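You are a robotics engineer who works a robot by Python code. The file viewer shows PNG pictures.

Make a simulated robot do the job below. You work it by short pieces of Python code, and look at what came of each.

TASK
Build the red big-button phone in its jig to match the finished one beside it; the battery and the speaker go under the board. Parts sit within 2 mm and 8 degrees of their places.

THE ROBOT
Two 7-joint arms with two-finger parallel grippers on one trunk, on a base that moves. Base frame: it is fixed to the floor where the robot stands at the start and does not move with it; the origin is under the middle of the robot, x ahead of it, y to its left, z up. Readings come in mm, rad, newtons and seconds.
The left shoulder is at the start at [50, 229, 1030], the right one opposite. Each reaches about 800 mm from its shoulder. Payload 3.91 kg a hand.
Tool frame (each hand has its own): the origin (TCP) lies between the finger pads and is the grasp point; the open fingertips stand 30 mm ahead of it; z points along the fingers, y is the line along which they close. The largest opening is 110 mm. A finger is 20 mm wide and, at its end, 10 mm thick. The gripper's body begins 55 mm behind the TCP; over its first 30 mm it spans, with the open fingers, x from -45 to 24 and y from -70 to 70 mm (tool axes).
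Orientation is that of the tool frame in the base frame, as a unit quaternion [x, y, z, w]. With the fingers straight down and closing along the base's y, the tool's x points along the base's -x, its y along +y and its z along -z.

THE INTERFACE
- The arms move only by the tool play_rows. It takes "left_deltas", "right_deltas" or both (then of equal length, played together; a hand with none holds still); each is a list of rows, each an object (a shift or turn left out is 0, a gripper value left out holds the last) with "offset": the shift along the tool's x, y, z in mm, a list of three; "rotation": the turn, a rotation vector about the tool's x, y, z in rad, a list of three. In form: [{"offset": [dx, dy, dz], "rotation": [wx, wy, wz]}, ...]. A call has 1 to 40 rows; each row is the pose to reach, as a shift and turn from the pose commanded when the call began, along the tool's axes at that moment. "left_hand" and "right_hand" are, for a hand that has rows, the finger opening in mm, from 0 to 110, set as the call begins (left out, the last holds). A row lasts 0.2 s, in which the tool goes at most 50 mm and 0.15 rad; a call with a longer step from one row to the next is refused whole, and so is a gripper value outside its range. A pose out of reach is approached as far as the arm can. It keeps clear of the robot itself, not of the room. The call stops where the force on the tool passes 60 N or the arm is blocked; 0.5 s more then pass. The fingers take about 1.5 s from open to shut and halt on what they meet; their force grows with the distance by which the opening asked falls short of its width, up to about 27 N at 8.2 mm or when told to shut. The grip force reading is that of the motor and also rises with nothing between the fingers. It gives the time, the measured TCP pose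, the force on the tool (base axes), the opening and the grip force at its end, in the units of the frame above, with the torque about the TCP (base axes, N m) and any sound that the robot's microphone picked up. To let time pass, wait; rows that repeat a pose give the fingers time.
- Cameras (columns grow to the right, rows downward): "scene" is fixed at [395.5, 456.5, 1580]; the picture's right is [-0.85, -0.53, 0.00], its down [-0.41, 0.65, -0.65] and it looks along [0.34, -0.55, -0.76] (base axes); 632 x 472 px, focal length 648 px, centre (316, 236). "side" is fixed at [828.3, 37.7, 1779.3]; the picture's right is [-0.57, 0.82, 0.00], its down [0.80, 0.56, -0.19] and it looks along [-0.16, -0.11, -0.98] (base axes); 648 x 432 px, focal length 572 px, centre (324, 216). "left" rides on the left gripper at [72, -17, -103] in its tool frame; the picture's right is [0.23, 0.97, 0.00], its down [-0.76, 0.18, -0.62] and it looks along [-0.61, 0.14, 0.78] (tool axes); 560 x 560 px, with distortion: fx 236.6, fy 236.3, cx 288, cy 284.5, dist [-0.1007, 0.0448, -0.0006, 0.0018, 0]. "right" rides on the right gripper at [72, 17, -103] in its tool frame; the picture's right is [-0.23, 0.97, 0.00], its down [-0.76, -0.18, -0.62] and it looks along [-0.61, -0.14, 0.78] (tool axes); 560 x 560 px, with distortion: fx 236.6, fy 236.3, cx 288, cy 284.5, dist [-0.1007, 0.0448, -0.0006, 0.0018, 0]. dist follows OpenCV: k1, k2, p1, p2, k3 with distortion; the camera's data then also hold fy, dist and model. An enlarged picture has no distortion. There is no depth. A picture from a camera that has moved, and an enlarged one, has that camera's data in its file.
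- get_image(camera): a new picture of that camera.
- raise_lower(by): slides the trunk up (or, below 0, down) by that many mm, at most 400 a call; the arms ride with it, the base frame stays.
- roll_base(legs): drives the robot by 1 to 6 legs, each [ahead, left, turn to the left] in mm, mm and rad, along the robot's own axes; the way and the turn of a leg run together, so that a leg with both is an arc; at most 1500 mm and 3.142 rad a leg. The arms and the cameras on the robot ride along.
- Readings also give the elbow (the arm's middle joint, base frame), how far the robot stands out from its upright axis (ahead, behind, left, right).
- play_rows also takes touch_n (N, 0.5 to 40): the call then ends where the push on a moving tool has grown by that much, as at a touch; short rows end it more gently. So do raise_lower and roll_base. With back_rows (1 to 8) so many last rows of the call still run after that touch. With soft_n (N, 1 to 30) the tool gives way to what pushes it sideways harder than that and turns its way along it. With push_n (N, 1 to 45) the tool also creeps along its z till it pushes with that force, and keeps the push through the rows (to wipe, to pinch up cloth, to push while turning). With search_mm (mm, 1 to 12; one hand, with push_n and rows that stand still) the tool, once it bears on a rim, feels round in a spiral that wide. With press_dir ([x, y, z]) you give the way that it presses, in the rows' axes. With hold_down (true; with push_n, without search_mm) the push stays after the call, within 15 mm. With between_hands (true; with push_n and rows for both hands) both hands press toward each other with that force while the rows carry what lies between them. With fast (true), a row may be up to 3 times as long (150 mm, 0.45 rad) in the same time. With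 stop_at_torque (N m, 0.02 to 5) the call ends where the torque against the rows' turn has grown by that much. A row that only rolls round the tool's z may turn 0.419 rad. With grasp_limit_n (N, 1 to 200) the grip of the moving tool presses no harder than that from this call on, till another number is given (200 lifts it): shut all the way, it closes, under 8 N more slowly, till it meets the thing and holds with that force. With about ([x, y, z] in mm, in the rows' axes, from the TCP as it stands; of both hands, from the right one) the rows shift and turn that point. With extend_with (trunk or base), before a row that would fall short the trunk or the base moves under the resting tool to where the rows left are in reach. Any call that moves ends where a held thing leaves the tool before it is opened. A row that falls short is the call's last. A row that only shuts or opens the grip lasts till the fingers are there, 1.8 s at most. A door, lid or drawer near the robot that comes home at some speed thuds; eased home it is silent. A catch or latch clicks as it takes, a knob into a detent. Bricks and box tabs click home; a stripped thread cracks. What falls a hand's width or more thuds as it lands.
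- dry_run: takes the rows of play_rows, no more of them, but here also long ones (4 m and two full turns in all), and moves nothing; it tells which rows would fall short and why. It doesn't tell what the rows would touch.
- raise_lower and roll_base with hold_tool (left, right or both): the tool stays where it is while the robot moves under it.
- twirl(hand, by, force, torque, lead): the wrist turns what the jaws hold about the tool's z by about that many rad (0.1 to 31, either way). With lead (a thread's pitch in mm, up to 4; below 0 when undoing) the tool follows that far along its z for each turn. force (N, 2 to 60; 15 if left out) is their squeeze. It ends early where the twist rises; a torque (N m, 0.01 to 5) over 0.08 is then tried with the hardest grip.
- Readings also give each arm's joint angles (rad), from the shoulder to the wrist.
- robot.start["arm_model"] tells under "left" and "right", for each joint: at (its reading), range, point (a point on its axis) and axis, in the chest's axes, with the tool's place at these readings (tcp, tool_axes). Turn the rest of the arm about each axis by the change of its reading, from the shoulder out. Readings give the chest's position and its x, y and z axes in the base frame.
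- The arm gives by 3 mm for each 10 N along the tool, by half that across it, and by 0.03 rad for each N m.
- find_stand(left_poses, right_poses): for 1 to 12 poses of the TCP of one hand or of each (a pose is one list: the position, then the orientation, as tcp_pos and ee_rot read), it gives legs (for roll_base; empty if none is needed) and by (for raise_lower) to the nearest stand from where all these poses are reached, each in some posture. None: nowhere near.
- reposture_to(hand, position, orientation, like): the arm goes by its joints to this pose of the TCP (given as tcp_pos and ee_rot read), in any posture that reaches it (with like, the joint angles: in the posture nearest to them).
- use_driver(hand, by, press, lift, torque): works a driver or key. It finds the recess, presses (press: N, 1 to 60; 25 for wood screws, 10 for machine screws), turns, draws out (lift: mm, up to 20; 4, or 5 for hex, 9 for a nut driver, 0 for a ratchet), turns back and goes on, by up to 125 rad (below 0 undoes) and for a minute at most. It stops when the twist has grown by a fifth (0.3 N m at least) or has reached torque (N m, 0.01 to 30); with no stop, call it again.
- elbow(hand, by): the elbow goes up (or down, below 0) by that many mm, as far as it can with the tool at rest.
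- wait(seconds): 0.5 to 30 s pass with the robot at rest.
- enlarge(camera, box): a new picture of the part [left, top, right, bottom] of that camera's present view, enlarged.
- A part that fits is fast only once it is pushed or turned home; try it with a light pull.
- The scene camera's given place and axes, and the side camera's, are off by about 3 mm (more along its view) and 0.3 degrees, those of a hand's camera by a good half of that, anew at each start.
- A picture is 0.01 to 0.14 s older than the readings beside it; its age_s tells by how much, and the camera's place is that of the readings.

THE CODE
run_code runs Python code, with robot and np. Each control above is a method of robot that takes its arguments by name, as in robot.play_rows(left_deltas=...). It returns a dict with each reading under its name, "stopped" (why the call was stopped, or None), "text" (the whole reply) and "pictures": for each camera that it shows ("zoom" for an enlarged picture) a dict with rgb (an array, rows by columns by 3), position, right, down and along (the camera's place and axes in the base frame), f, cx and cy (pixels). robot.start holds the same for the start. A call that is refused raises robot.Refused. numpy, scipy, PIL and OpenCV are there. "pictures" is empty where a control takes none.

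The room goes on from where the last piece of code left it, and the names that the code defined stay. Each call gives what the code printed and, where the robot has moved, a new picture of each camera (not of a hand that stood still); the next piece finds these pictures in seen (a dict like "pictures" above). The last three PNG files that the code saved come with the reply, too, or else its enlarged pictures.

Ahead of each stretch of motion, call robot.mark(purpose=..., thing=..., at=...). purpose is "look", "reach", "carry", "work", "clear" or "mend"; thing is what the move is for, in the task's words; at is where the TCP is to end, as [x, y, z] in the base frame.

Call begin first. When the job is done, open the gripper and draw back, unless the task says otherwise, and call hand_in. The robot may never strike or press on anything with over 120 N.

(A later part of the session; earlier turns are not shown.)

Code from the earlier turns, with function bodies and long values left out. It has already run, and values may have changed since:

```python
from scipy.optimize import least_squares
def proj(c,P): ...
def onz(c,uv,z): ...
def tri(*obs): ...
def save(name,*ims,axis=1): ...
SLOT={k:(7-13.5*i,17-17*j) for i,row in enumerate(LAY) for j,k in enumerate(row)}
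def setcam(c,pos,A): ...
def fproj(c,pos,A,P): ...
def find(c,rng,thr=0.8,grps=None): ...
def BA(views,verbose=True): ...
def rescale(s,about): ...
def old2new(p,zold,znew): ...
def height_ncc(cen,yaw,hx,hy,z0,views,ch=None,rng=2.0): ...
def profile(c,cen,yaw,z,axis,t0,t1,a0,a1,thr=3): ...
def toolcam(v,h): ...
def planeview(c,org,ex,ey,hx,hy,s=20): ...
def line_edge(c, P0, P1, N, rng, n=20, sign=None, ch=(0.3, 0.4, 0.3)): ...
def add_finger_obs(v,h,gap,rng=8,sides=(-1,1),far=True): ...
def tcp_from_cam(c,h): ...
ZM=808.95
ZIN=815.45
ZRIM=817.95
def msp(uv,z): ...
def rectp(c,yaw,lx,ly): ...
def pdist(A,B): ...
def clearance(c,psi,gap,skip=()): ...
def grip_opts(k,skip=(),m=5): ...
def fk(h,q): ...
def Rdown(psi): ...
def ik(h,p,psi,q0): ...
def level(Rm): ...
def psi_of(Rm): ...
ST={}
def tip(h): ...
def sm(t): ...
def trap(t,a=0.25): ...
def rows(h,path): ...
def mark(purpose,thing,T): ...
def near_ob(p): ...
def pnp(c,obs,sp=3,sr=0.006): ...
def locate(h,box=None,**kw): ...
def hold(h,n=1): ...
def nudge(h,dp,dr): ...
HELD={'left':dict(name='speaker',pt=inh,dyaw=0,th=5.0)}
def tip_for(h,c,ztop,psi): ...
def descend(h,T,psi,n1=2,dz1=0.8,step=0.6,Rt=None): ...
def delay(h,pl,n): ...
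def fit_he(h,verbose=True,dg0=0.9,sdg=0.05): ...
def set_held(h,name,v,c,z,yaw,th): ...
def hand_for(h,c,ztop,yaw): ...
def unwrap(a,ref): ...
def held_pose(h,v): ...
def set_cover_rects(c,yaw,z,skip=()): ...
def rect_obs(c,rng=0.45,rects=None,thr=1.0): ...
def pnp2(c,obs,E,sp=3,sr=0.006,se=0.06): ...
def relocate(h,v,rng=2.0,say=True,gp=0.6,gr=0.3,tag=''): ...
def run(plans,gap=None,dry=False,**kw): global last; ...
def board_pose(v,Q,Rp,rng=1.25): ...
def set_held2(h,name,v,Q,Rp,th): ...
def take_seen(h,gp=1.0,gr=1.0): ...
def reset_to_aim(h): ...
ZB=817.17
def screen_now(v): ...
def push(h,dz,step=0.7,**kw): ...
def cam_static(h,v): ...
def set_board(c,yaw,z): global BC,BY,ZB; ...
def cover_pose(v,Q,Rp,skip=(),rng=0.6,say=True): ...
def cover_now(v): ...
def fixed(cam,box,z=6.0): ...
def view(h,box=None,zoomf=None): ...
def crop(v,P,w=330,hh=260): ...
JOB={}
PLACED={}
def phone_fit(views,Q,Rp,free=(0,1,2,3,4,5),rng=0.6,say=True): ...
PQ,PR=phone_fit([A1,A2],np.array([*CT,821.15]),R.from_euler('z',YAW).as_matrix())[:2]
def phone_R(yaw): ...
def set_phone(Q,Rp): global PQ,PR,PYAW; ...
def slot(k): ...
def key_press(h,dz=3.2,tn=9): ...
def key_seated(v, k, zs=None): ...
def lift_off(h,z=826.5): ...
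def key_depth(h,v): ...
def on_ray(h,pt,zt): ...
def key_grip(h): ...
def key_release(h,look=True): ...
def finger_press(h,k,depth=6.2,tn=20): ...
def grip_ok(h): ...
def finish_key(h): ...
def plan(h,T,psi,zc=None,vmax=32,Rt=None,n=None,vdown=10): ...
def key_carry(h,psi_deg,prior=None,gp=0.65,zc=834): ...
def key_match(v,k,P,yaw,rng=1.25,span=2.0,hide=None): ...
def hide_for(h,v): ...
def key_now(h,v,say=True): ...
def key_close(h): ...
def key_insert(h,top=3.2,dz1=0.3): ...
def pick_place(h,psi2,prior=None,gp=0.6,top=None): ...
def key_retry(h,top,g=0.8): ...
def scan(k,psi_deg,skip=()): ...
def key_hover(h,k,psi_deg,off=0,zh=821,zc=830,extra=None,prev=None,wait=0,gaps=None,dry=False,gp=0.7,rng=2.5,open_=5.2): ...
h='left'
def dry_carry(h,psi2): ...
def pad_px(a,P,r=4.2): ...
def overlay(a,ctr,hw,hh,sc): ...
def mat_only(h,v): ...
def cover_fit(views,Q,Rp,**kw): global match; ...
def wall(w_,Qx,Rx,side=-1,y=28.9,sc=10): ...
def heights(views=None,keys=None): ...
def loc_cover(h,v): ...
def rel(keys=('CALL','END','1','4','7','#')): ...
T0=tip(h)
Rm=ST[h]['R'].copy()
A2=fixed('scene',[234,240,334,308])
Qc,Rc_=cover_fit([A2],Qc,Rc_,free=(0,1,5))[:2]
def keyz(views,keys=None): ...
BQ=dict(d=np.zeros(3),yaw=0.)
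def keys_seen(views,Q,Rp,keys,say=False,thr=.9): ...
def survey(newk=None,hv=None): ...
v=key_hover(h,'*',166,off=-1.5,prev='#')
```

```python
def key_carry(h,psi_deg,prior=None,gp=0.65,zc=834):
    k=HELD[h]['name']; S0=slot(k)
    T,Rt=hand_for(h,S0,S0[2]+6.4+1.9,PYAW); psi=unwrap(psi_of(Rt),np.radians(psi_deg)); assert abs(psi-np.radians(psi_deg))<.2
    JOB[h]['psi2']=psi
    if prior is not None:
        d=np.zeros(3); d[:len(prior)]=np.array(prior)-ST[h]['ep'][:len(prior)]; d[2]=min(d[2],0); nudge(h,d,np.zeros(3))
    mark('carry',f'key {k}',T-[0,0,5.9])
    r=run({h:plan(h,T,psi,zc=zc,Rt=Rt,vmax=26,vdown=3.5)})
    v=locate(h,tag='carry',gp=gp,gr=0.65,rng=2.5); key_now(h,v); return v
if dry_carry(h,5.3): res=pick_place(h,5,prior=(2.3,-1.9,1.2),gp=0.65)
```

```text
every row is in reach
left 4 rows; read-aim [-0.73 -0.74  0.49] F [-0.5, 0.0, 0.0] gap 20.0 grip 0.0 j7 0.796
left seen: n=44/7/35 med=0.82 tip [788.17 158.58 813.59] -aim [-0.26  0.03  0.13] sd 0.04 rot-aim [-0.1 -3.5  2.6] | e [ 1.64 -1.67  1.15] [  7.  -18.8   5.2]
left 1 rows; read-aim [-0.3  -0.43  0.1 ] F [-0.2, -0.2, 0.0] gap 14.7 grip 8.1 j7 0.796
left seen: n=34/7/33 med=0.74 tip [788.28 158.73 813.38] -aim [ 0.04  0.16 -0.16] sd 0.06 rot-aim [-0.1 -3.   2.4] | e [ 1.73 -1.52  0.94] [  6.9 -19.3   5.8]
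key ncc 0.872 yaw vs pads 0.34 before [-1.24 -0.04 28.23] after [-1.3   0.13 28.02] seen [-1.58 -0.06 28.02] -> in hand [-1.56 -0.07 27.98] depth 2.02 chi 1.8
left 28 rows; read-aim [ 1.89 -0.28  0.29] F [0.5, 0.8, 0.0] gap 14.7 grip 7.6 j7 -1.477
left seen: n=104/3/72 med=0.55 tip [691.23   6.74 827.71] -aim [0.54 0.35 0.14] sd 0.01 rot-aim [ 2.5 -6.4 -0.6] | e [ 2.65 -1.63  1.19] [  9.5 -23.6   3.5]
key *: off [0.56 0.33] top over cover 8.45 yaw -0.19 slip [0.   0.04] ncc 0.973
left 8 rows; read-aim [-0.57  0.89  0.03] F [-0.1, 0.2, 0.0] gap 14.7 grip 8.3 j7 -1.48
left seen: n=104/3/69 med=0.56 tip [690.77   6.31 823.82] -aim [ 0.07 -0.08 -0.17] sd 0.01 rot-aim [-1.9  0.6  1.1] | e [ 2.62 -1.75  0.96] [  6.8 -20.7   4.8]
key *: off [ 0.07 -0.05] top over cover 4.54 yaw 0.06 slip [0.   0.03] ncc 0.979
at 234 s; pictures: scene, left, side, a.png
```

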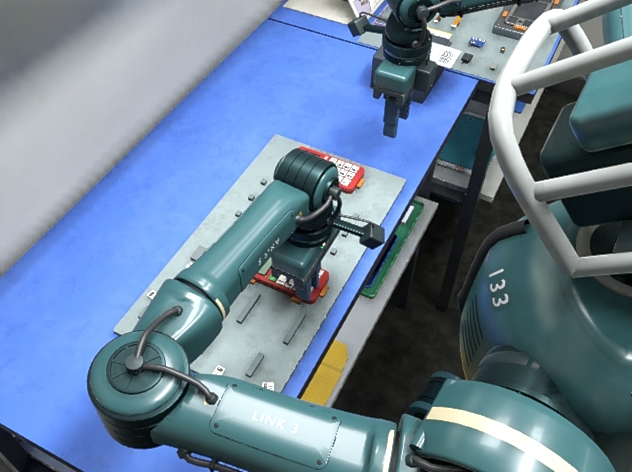

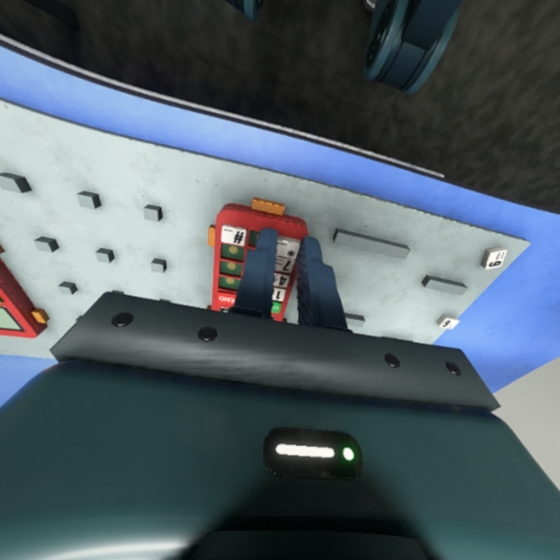

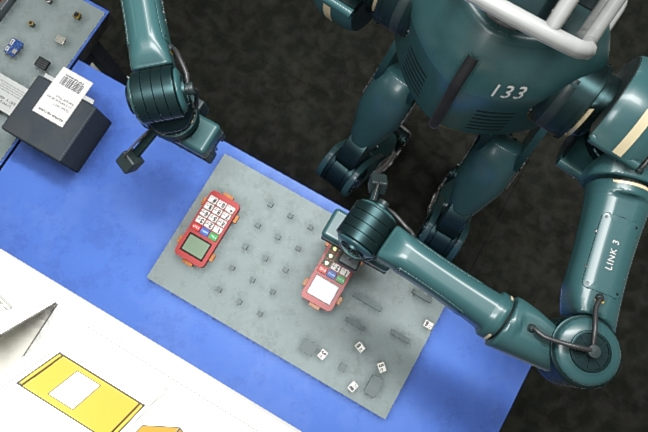

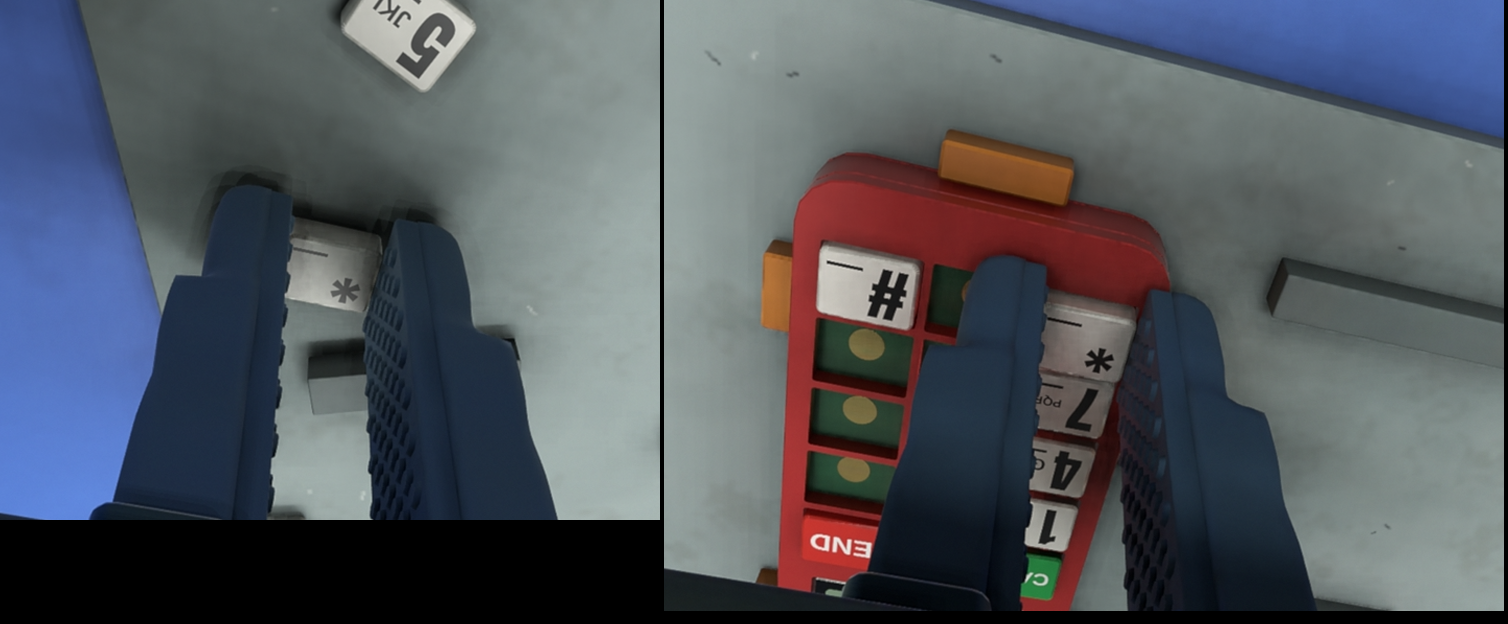

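```python
print(finish_key(h))
```

```text
left 2 rows; read-aim [-1.07 -1.29 -2.43] F [-0.9, 0.2, -0.2] gap 19.7 grip 0.0 j7 -1.48
left seen: n=103/4/54 med=0.49 tip [690.7    6.18 825.68] -aim [ 0.01 -0.19 -1.31] sd 0.02 rot-aim [-1.9  0.6  0.5] | e [ 2.55 -1.86 -0.18] [  6.2 -20.5   4.6]
  * if home: off [0.41 0.02] ncc 0.976
  height if centred 3.24 sideways 0.06
not pressed: look
False
at 235 s; pictures: scene, left, side, a.png
```

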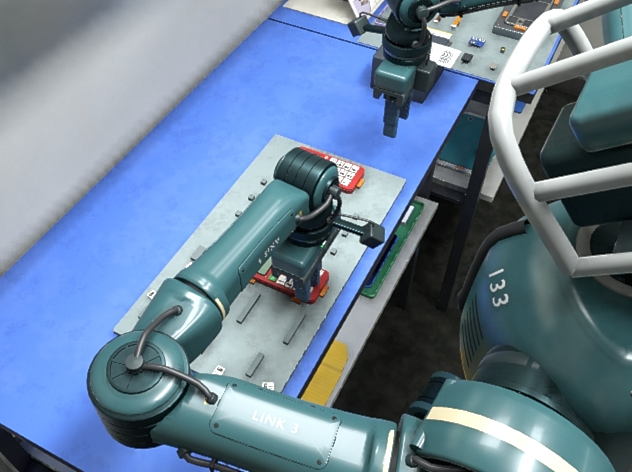

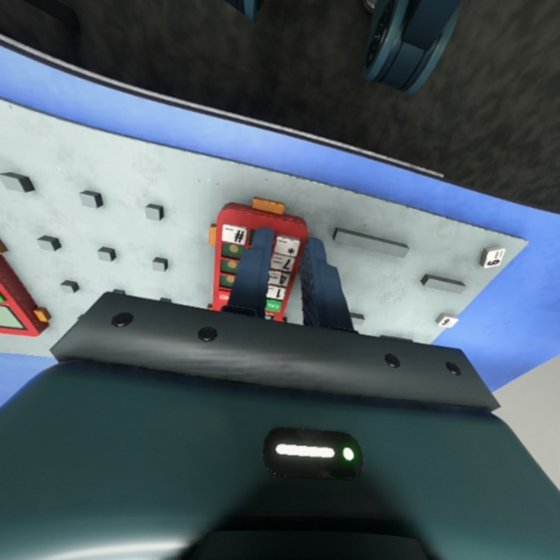

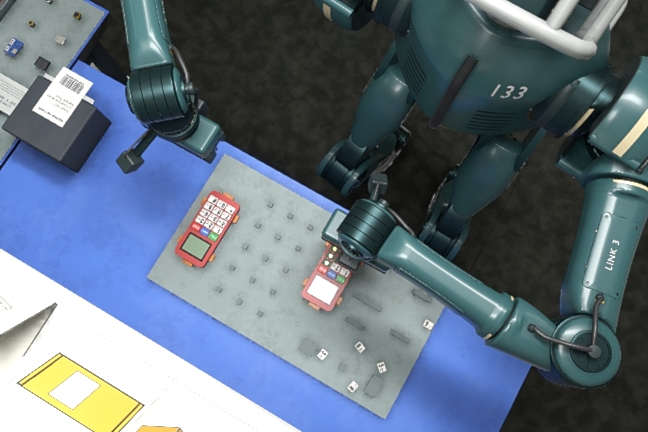

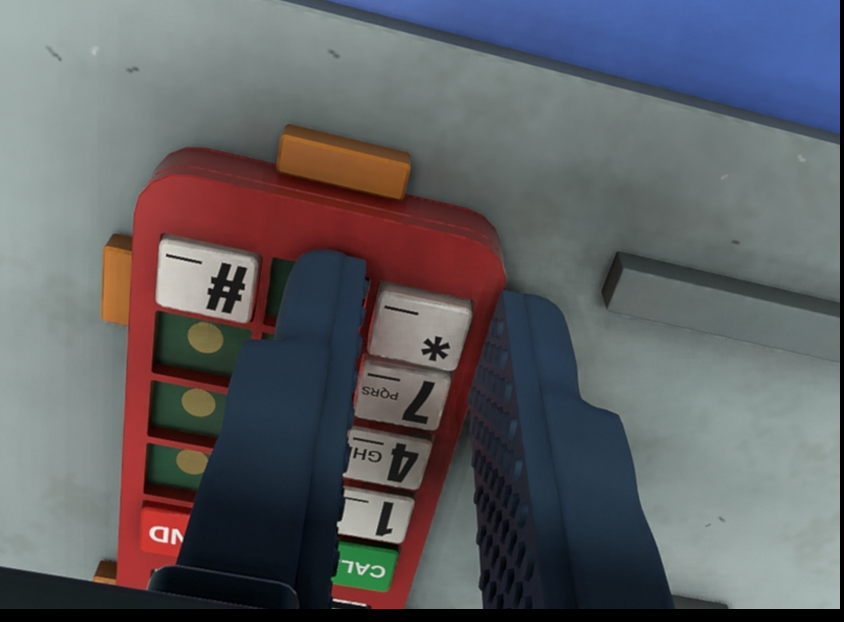

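```python
def finger_press(h,k,depth=6.2,tn=20,shift=(0,0)):
    S0=slot(k)+np.r_[shift,0]; psi=ST[h]['psi']; Rm=Rdown(JOB[h]['psi2'])
    T0=tip(h); T0[2]=max(T0[2],S0[2]+5.5); zs=np.linspace(S0[2]+4.4,S0[2]+2.5-depth,7)
    path=[(T0,ST[h]['R'].copy())]+[(np.array([S0[0],S0[1],z]),Rm) for z in zs]
    r=run({h:(path,psi)},gap={h:3},touch_n=tn)
    if not r['stopped']: reset_to_aim(h)
    if 'snap' not in r['text'] and r[h+'_force'][2]<15:
        r=push(h,-1.6,step=0.8,touch_n=8)
        if not r['stopped']: reset_to_aim(h)
    return 'snap' in r['text']
take_seen(h,0.5,0)
ok=finger_press(h,'*'); print(ok)
if ok: lift_off(h)
```

```text
!! far from aim
left 8 rows; read-aim [ 0.7  -1.42  5.2 ] F [-0.6, 0.6, 11.0] gap 3.7 grip 1.0 j7 -1.482
  >>  ['heard: snap, snap']
True
left 2 rows; read-aim [-1.4   0.08  0.49] F [0.0, 0.7, -0.1] gap 3.6 grip 0.1 j7 -1.482
at 238 s; pictures: scene, left, side
```

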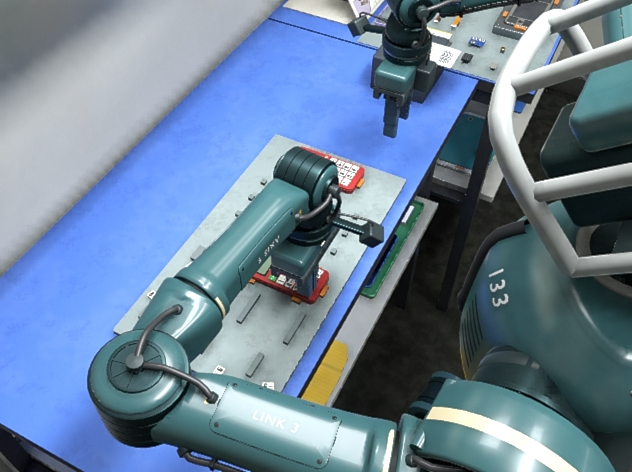

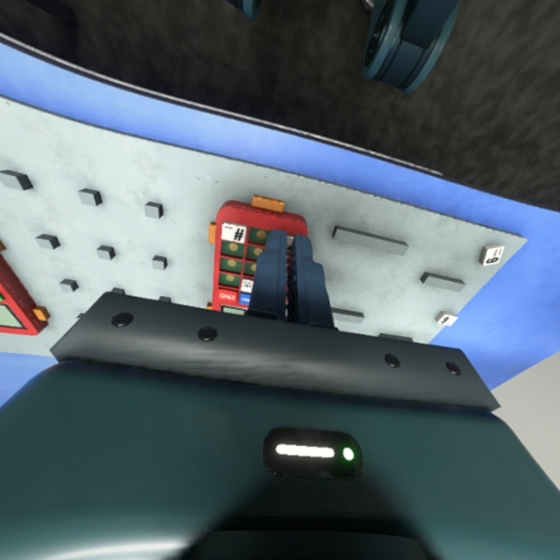

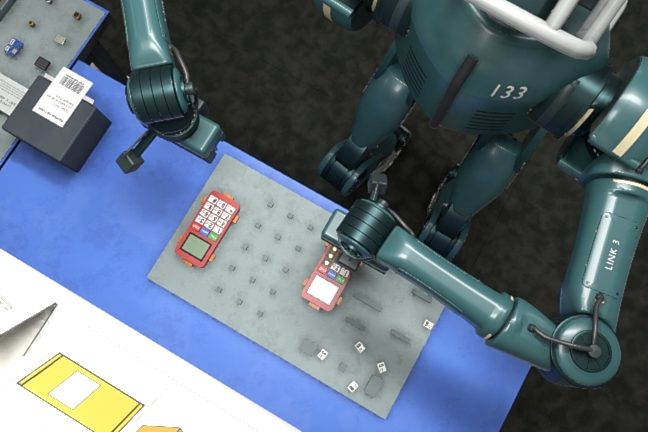

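```python
r=key_hover(h,'6',-57,dry=True)
if 'every row is in reach' in r['text']: v=key_hover(h,'6',-57,prev='*')
```

```text
6 psi -57.0 clear (6.4, 'barA')
every row is in reach
6 psi -57.0 clear (6.4, 'barA')
left 13 rows; read-aim [-1.28 -0.04  0.29] F [0.3, 0.3, -0.3] gap 20.2 grip 0.1 j7 -2.719
phone n 234 0 med 0.052 c [740.66  -6.1  821.15] yaw 5.351 slope [-3.  0.]
board in cover [-0.08 -0.04] yaw 0.0 key tops 823.72 n 8 2
placed *: off from board place [0.02 0.01] top z 823.73 views 2
left seen: n=25/2/0 med=0.38 tip [655.08 155.03 821.15] -aim [-0.86 -0.37  0.15] sd 0.1 rot-aim [-2.2 -2.9  4. ] | e [ 1.61 -2.13  0.3 ] [  5.2 -23.8   8.2]
at 242 s; pictures: scene, left, side, a.png
```

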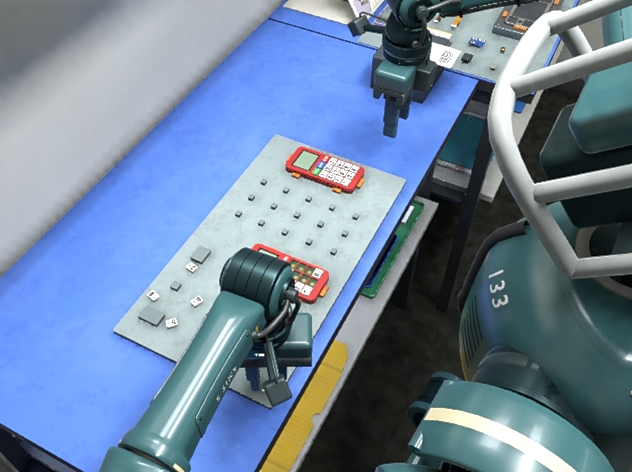

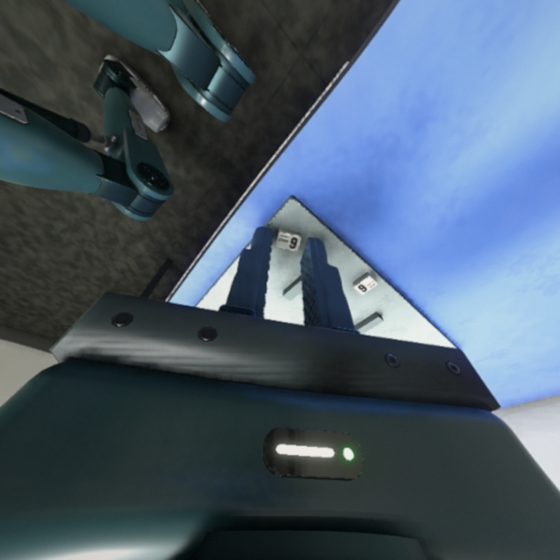

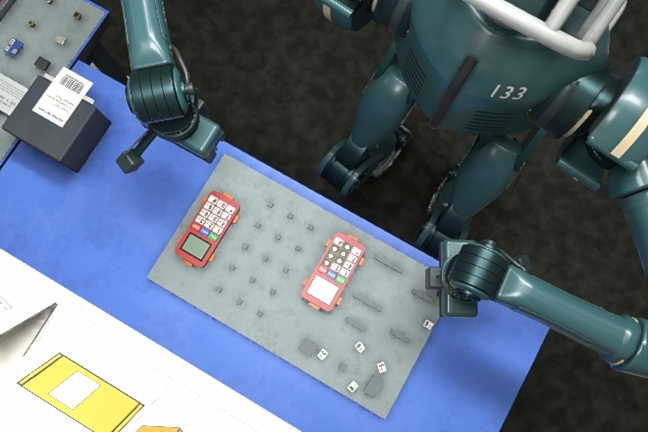

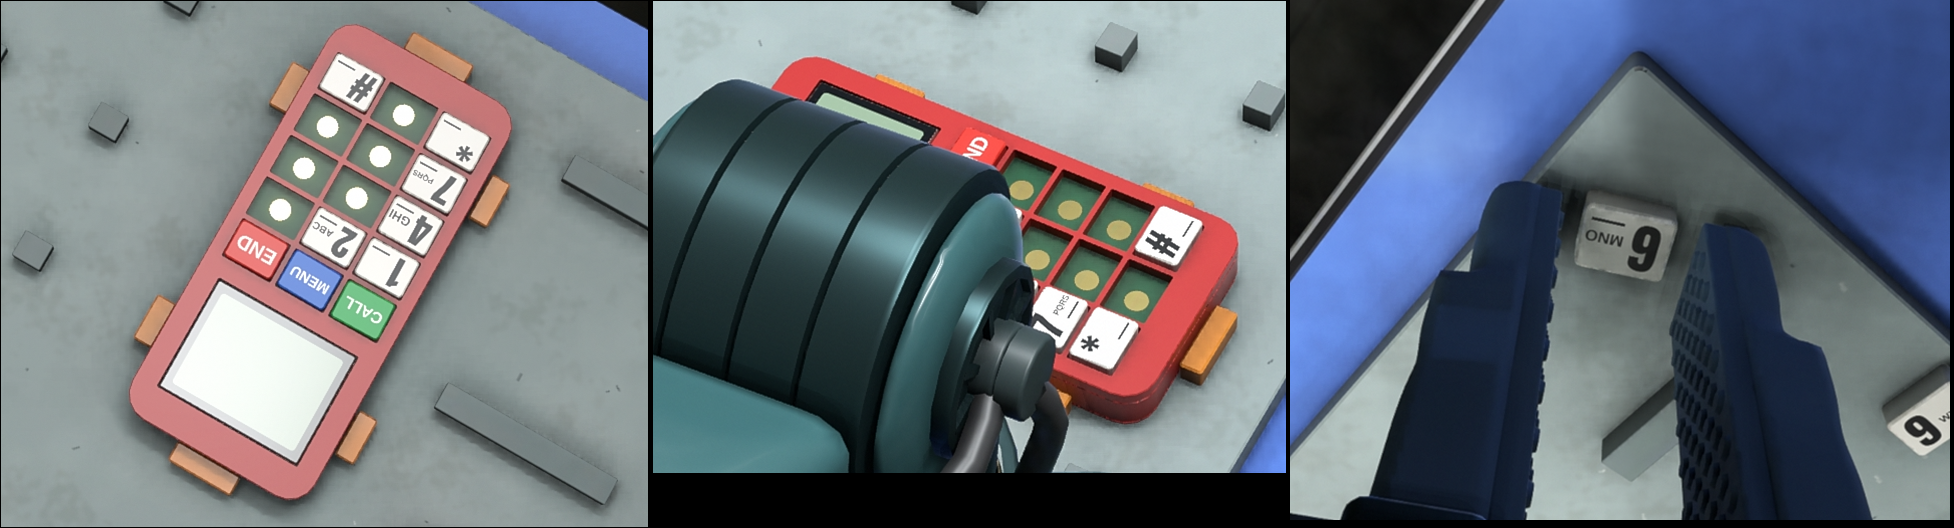

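```python
if dry_carry(h,5.3): res=pick_place(h,5,prior=(2.5,-1.8,0.9),gp=0.65)
```

```text
every row is in reach
left 4 rows; read-aim [ 1.12  0.58 -0.21] F [0.0, 0.2, 0.1] gap 20.2 grip 0.1 j7 -2.721
left seen: n=16/2/0 med=0.41 tip [656.17 154.39 814.72] -aim [ 0.24 -1.    1.26] sd 0.09 rot-aim [-2.5 -3.4  4.2] | e [ 2.02 -2.97  1.52] [  4.1 -25.5  10. ]
left 1 rows; read-aim [-0.48 -0.87  0.03] F [-0.4, 0.9, -0.3] gap 20.2 grip 0.2 j7 -2.731
left seen: n=16/2/0 med=0.40 tip [655.61 155.55 813.18] -aim [-0.32  0.15 -0.28] sd 0.09 rot-aim [-2.6 -3.7 -4.3] | e [ 1.53 -2.36  0.73] [  3.3 -26.9   2.7]
left 1 rows; read-aim [-0.25 -0.66 -0.12] F [-0.1, -0.9, -0.4] gap 14.3 grip 7.0 j7 -2.73
left seen: n=16/1/0 med=0.62 tip [655.5  155.71 813.04] -aim [-0.25  0.23 -0.28] sd 0.12 rot-aim [ 4.1  2.1 -2.7] | e [ 1.57 -2.37  0.59] [  9.2 -22.1   3. ]
key ncc 0.959 yaw vs pads 0.09 before [-0.31  0.19 27.82] after [-0.5   0.19 27.67] seen [-0.4  -0.02 27.67] -> in hand [-0.41 -0.02 27.68] depth 2.32 chi 0.1
left 15 rows; read-aim [-0.24 -0.91  0.76] F [0.2, -0.4, -0.2] gap 14.3 grip 7.2 j7 -1.564
left seen: n=140/5/65 med=0.48 tip [721.63 -25.69 827.31] -aim [-0.29 -0.77  0.12] sd 0.01 rot-aim [-0.6  4.3 -0. ] | e [ 2.34 -2.56  0.91] [  5.8 -19.3   4.9]
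key 6: off [-0.33 -0.74] top over cover 8.42 yaw 0.16 slip [0.02 0.  ] ncc 0.969
left 8 rows; read-aim [0.99 0.44 0.35] F [0.2, 0.1, 0.0] gap 14.3 grip 6.3 j7 -1.56
left seen: n=136/5/66 med=0.51 tip [722.35 -24.1  824.28] -aim [0.43 0.81 0.37] sd 0.01 rot-aim [ 3.6 -2.9 -0.1] | e [ 2.73 -1.59  1.24] [  9.5 -23.7   4.9]
key 6: off [0.51 0.76] top over cover 5.39 yaw 0.05 slip [ 0.01 -0.  ] ncc 0.972
at 250 s; pictures: scene, left, side, a.png
```

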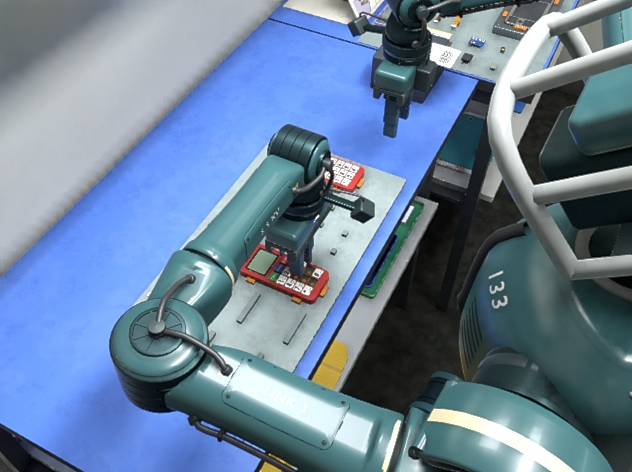

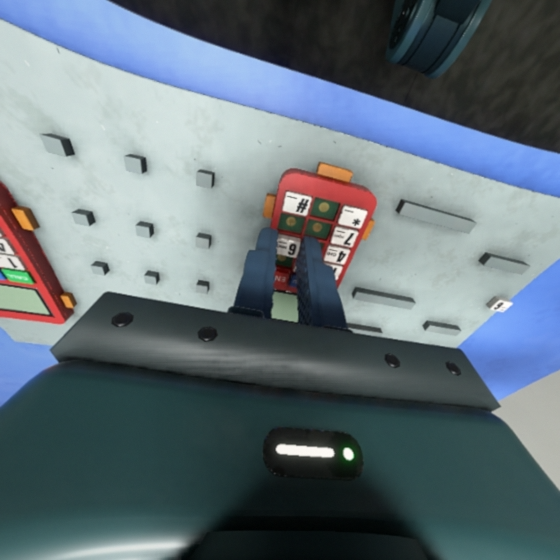

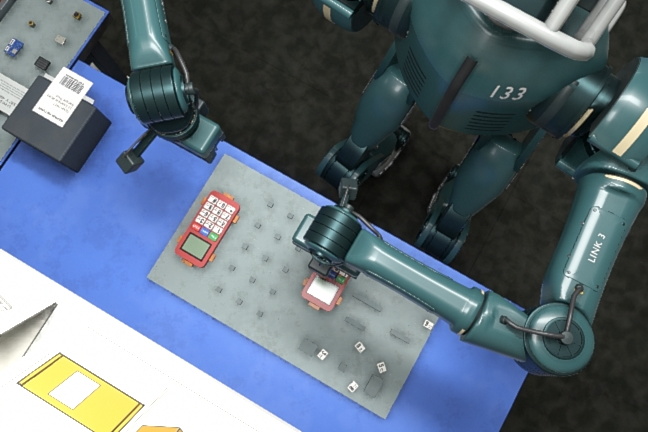

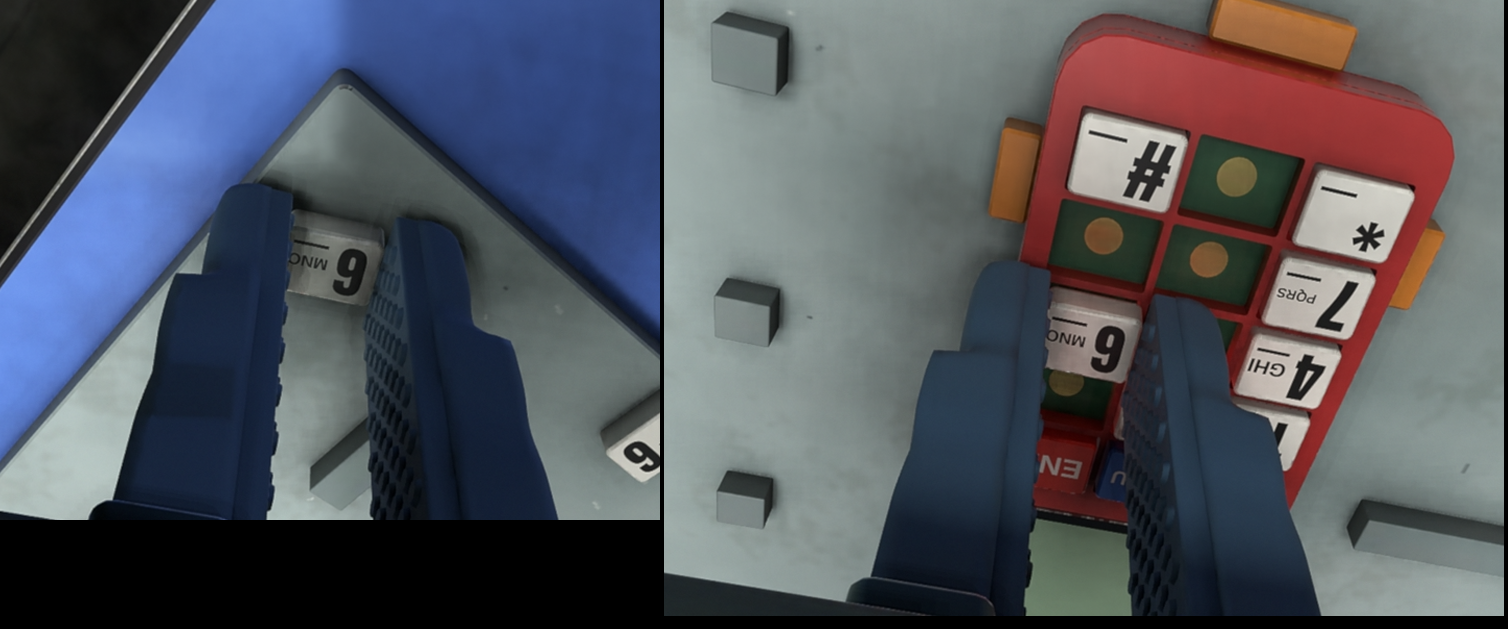

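```python
res=key_retry(h,4.8,g=0.65)
```

```text
left 4 rows; read-aim [ 0.59 -0.08  1.18] F [0.7, -0.4, 1.4] gap 14.3 grip 7.1 j7 -1.557
left seen: n=133/5/63 med=0.56 tip [721.64 -24.64 824.05] -aim [-0.29  0.27  0.36] sd 0.01 rot-aim [ 3.4 -3.3 -0.2] | e [ 2.23 -1.66  1.37] [ 11.2 -25.6   4.7]
key 6: off [-0.26  0.29] top over cover 5.16 yaw 0.03 slip [0.01 0.  ] ncc 0.97
at 251 s; pictures: scene, side, a.png
```

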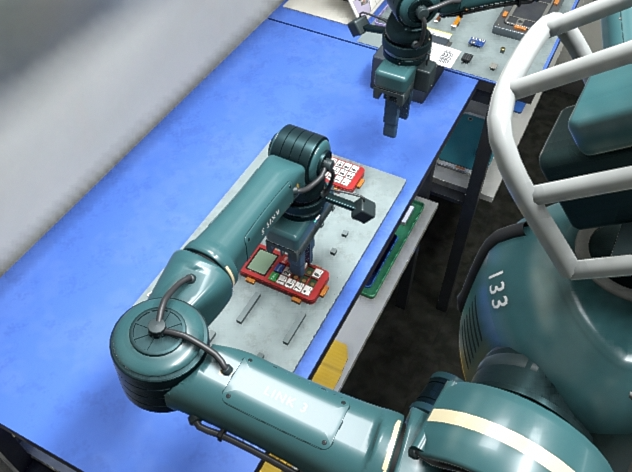

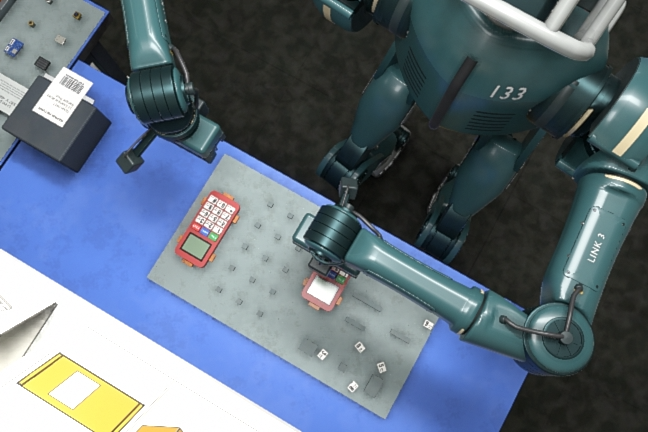

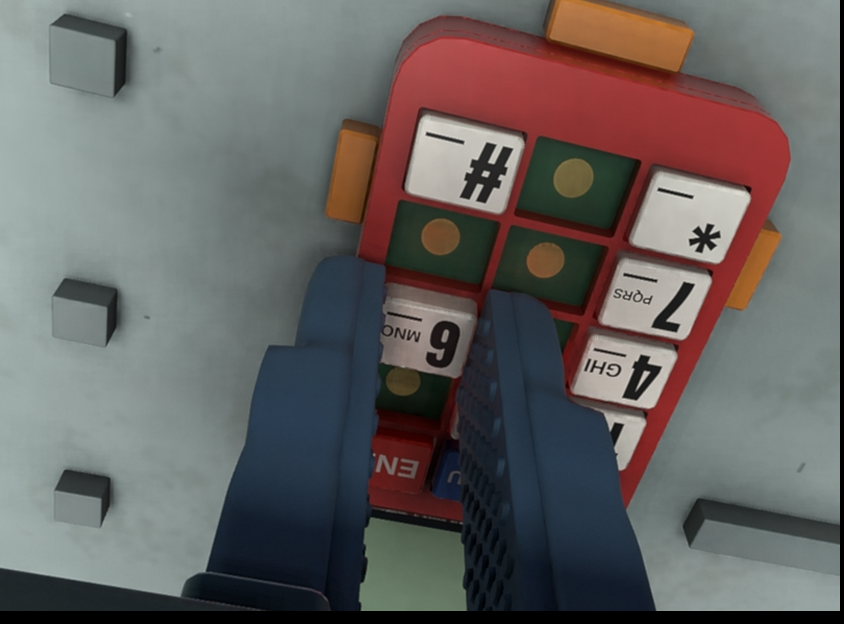

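```python
def key_release(h,look=True):
    k=HELD[h]['name']; T0=tip(h); Rm=ST[h]['R'].copy(); z1=slot(k)[2]+6.0
    mark('work',f'key {k}',slot(k)+[0,0,2.5])
    r=run({h:([(np.array([T0[0],T0[1],z]),Rm) for z in (T0[2],z1)],ST[h]['psi'])},gap={h:JOB[h]['w']+4.5})
    v=locate(h,tag='open',gp=0.5,gr=0.3); m=key_seated(v,k)
    S0=slot(k); d=(m[0]-S0)[:2]; u=(S0-v['position']); u=u[:2]/-u[2]
    hgt=2.5+d@u/(u@u); lat=(d[0]*u[1]-d[1]*u[0])/np.linalg.norm(u); print('  height if centred',round(hgt,2),'sideways',round(lat,2))
    return v,(m[2]>.88 and 2.2<hgt<4.8 and abs(lat)<.6 and v['tip'][2]>S0[2]+4.2)
take_seen(h,0.4,0)
print(finish_key(h))
```

```text
left 2 rows; read-aim [-0.25 -0.57 -0.99] F [0.4, 0.8, 0.1] gap 19.6 grip 0.0 j7 -1.562
left seen: n=141/6/77 med=0.63 tip [721.47 -25.11 826.71] -aim [-0.32 -0.29 -0.5 ] sd 0.01 rot-aim [-1.1  4.4  0.3] | e [ 2.27 -2.02  0.66] [  7.3 -18.6   5.2]
  6 if home: off [0.79 0.  ] ncc 0.981
  height if centred 3.92 sideways 0.17
  !! far from aim
left 8 rows; read-aim [-1.29 -0.23  4.86] F [-2.1, 0.2, 13.4] gap 2.5 grip 0.0 j7 -1.562
  >>  ['heard: snap']
left 2 rows; read-aim [0.51 1.57 0.17] F [0.1, -0.5, 0.8] gap 2.9 grip 0.1 j7 -1.564
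True
at 255 s; pictures: scene, left, side, a.png
```

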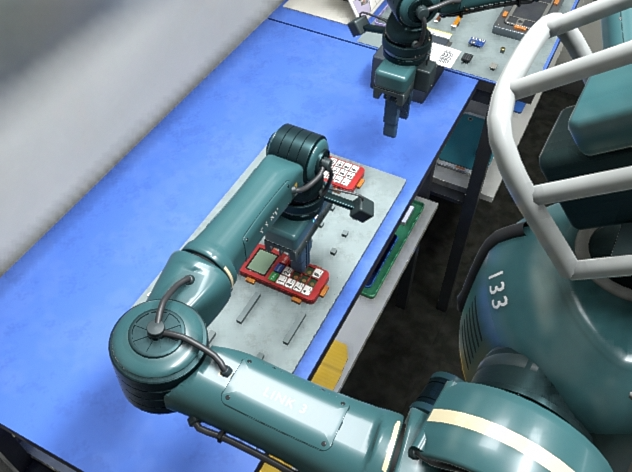

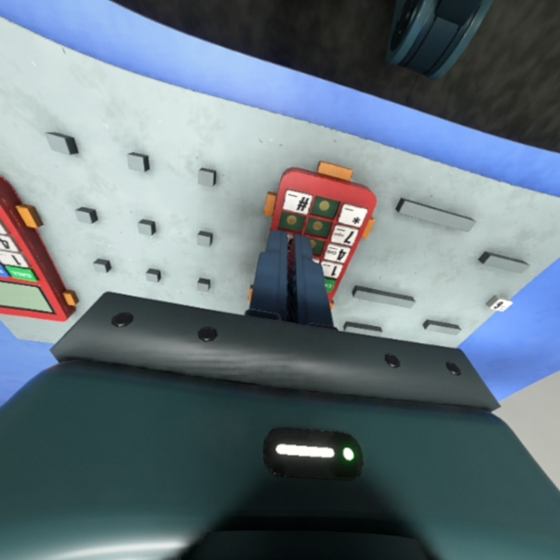

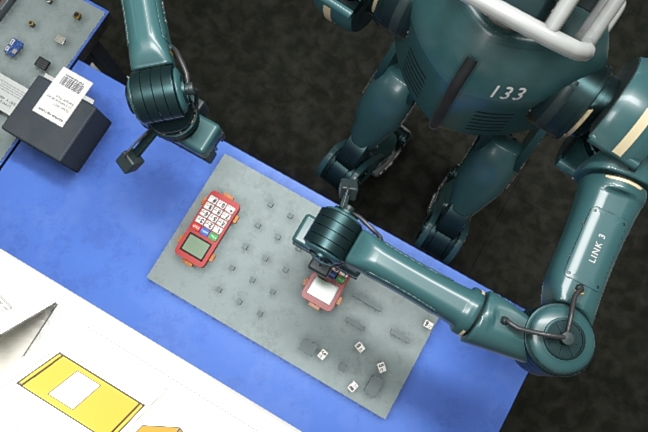

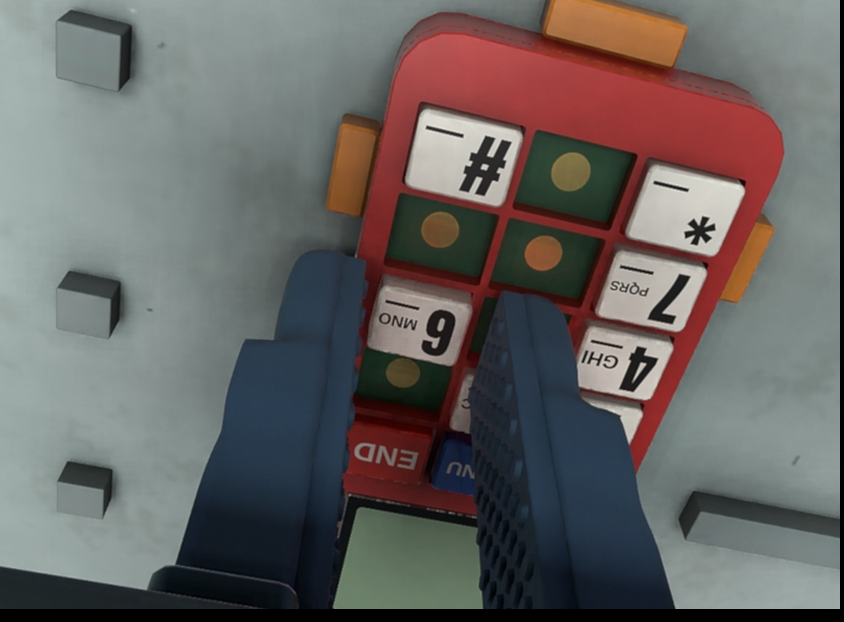

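```python
r=key_hover(h,'9',4,dry=True)
if 'every row is in reach' in r['text']: v=key_hover(h,'9',4,prev='6')
```

```text
9 psi 3.9 clear (22.1, 'barA')
every row is in reach
9 psi 3.9 clear (22.1, 'barA')
left 13 rows; read-aim [-0.89  1.23 -0.33] F [0.4, 1.2, -0.4] gap 20.0 grip 0.1 j7 -1.885
phone n 240 0 med 0.063 c [740.78  -6.06 821.15] yaw 5.354 slope [-3.  0.]
board in cover [-0.09 -0.03] yaw 0.02 key tops 823.74 n 9 10
placed 6: off from board place [ 0.01 -0.  ] top z 823.73 views 2
left seen: n=39/1/16 med=0.41 tip [721.88 171.65 820.61] -aim [-0.95 -0.8  -0.39] sd 0.06 rot-aim [-5.3 -2.1 -1.4] | e [ 1.35 -2.53  0.52] [  2.8 -23.7   3.5]
at 259 s; pictures: scene, left, side, a.png
```

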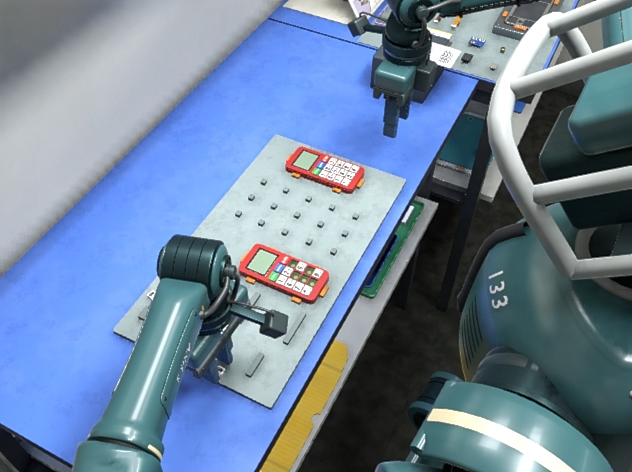

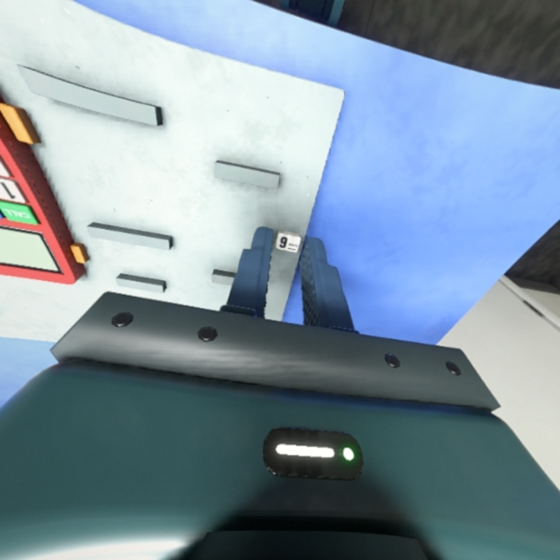

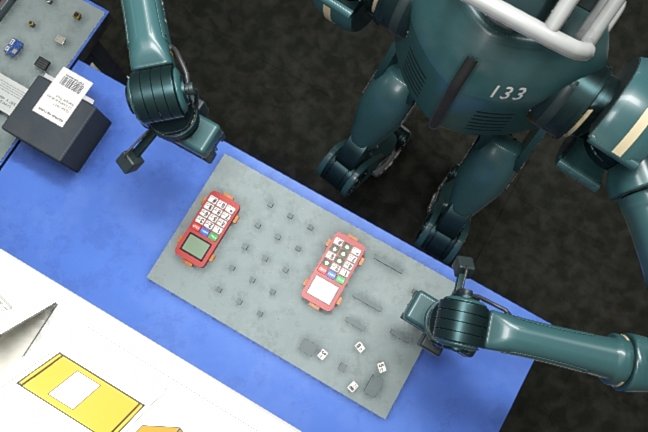

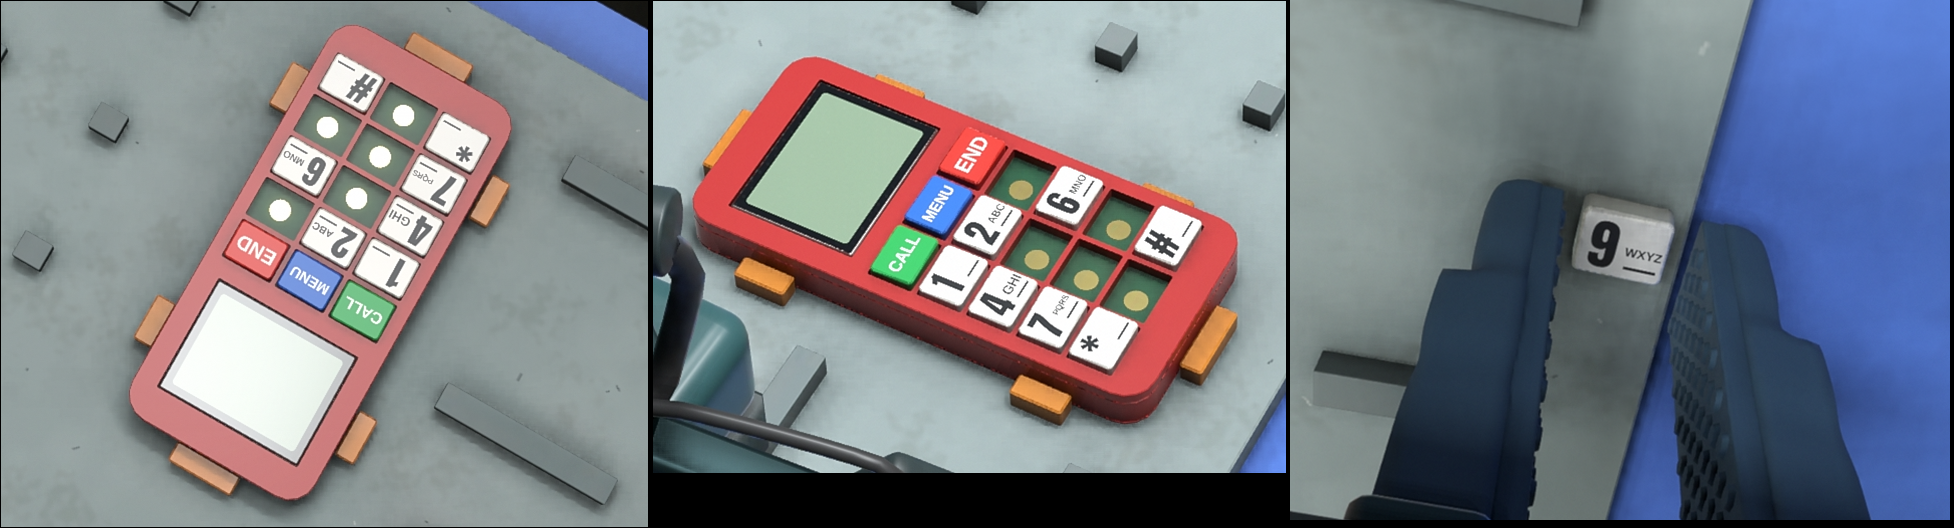

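```python
if dry_carry(h,185.3): res=pick_place(h,185,prior=(2.35,-1.7,1.2),gp=0.5)
```

```text
left hand would fall short: row 27, 28, 29, 30 (row 27: joint 7 at its end (1 is at the shoulder); short by 1.0 mm and 1.676 rad; another posture of the arm reaches the last pose; with extend_with the robot looks for a place from which the rows are in reach)
at 259 s; pictures: scene, side
```

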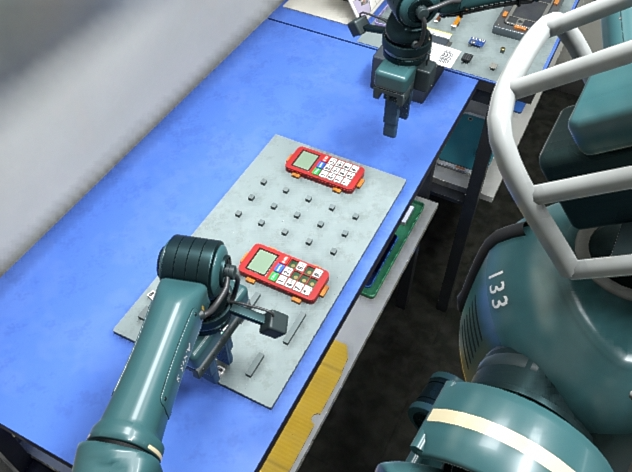

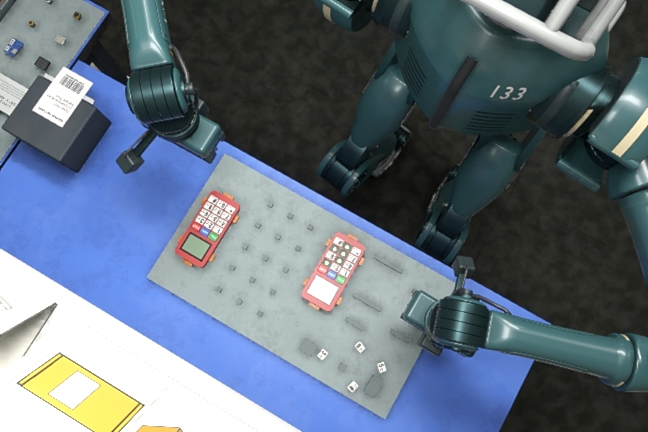

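```python
rows0=rows
def rows(h,path):
    out=rows0(h,path); prev=np.zeros(3)
    for r_ in out:
        w=np.array(r_['rotation']); n=np.linalg.norm(w)
        if n>2:
            alt=w*(1-2*np.pi/n)
            if np.linalg.norm(alt-prev)<np.linalg.norm(w-prev): w=alt
        r_['rotation']=[float(x) for x in w]; prev=w
    return out
print(dry_carry(h,185.3))
```

```text
every row is in reach
True
at 259 s; pictures: scene, side
```

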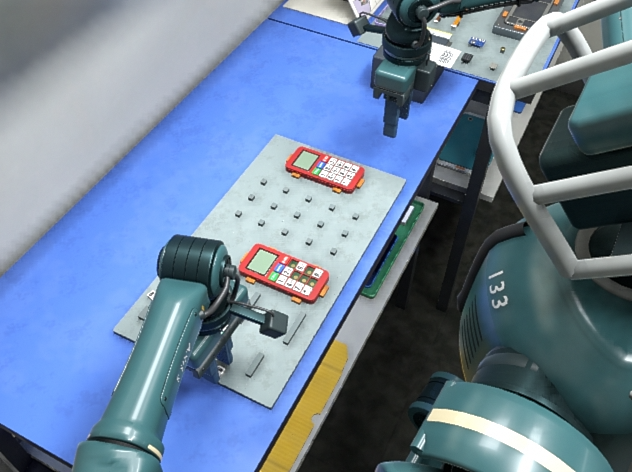

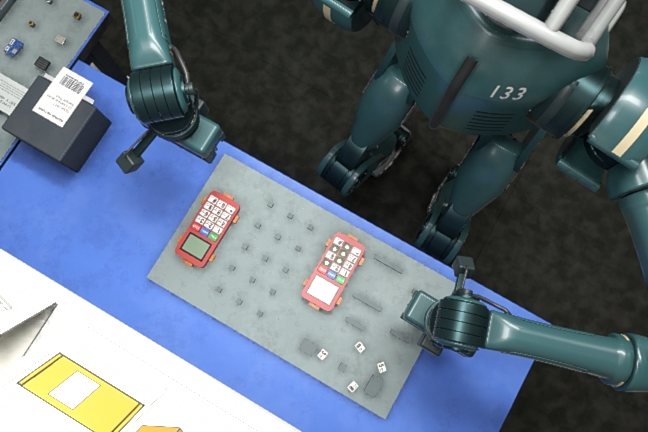

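```python
res=pick_place(h,185,prior=(2.35,-1.7,1.2),gp=0.5)
```

```text
left 4 rows; read-aim [-0.73  0.37  0.19] F [-0.6, -0.1, -0.3] gap 20.0 grip 0.0 j7 -1.888
left seen: n=42/1/13 med=0.39 tip [722.71 172.17 813.44] -aim [-0.13 -0.28 -0.02] sd 0.06 rot-aim [-5.2 -2.3 -1.6] | e [ 1.46 -2.46  0.62] [  0.7 -24.7   2.8]
left 1 rows; read-aim [-0.45  0.4   0.14] F [0.1, -0.5, -0.9] gap 14.6 grip 7.2 j7 -1.888
left seen: n=41/0/13 med=0.43 tip [722.72 172.24 813.33] -aim [-0.02 -0.09 -0.11] sd 0.11 rot-aim [-3.7 -1.  -1.1] | e [ 1.5  -2.39  0.51] [  0.8 -24.1   2.8]
key ncc 0.933 yaw vs pads -0.71 before [-0.15  0.26 28.08] after [-0.13  0.19 27.97] seen [-0.31  0.04 27.97] -> in hand [-0.3   0.03 27.94] depth 2.06 chi 0.8
left 31 rows; read-aim [-0.22 -1.09 -0.98] F [0.5, 0.3, 0.3] gap 14.6 grip 7.6 j7 1.623
left seen: n=166/9/90 med=0.48 tip [709.46 -26.64 827.63] -aim [ 0.15 -0.59  0.14] sd 0.01 rot-aim [ -4.2 -10.4  -0.4] | e [ 2.19 -2.17  0.73] [ -0.8 -33.9   3.2]
key 9: off [ 0.09 -0.59] top over cover 8.43 yaw -1.03 slip [0.01 0.01] ncc 0.85
left 8 rows; read-aim [ 0.9  -1.    0.09] F [0.9, 0.9, 0.8] gap 14.6 grip 7.5 j7 1.614
left seen: n=155/9/84 med=0.53 tip [709.64 -26.79 824.75] -aim [ 0.34 -0.74  0.8 ] sd 0.01 rot-aim [-1.5  2.1 -0.3] | e [ 2.67 -2.63  1.46] [ -0.9 -28.1   3.1]
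key 9: off [ 0.29 -0.76] top over cover 5.56 yaw -0.85 slip [0.01 0.01] ncc 0.848
at 269 s; pictures: scene, left, side, a.png
```

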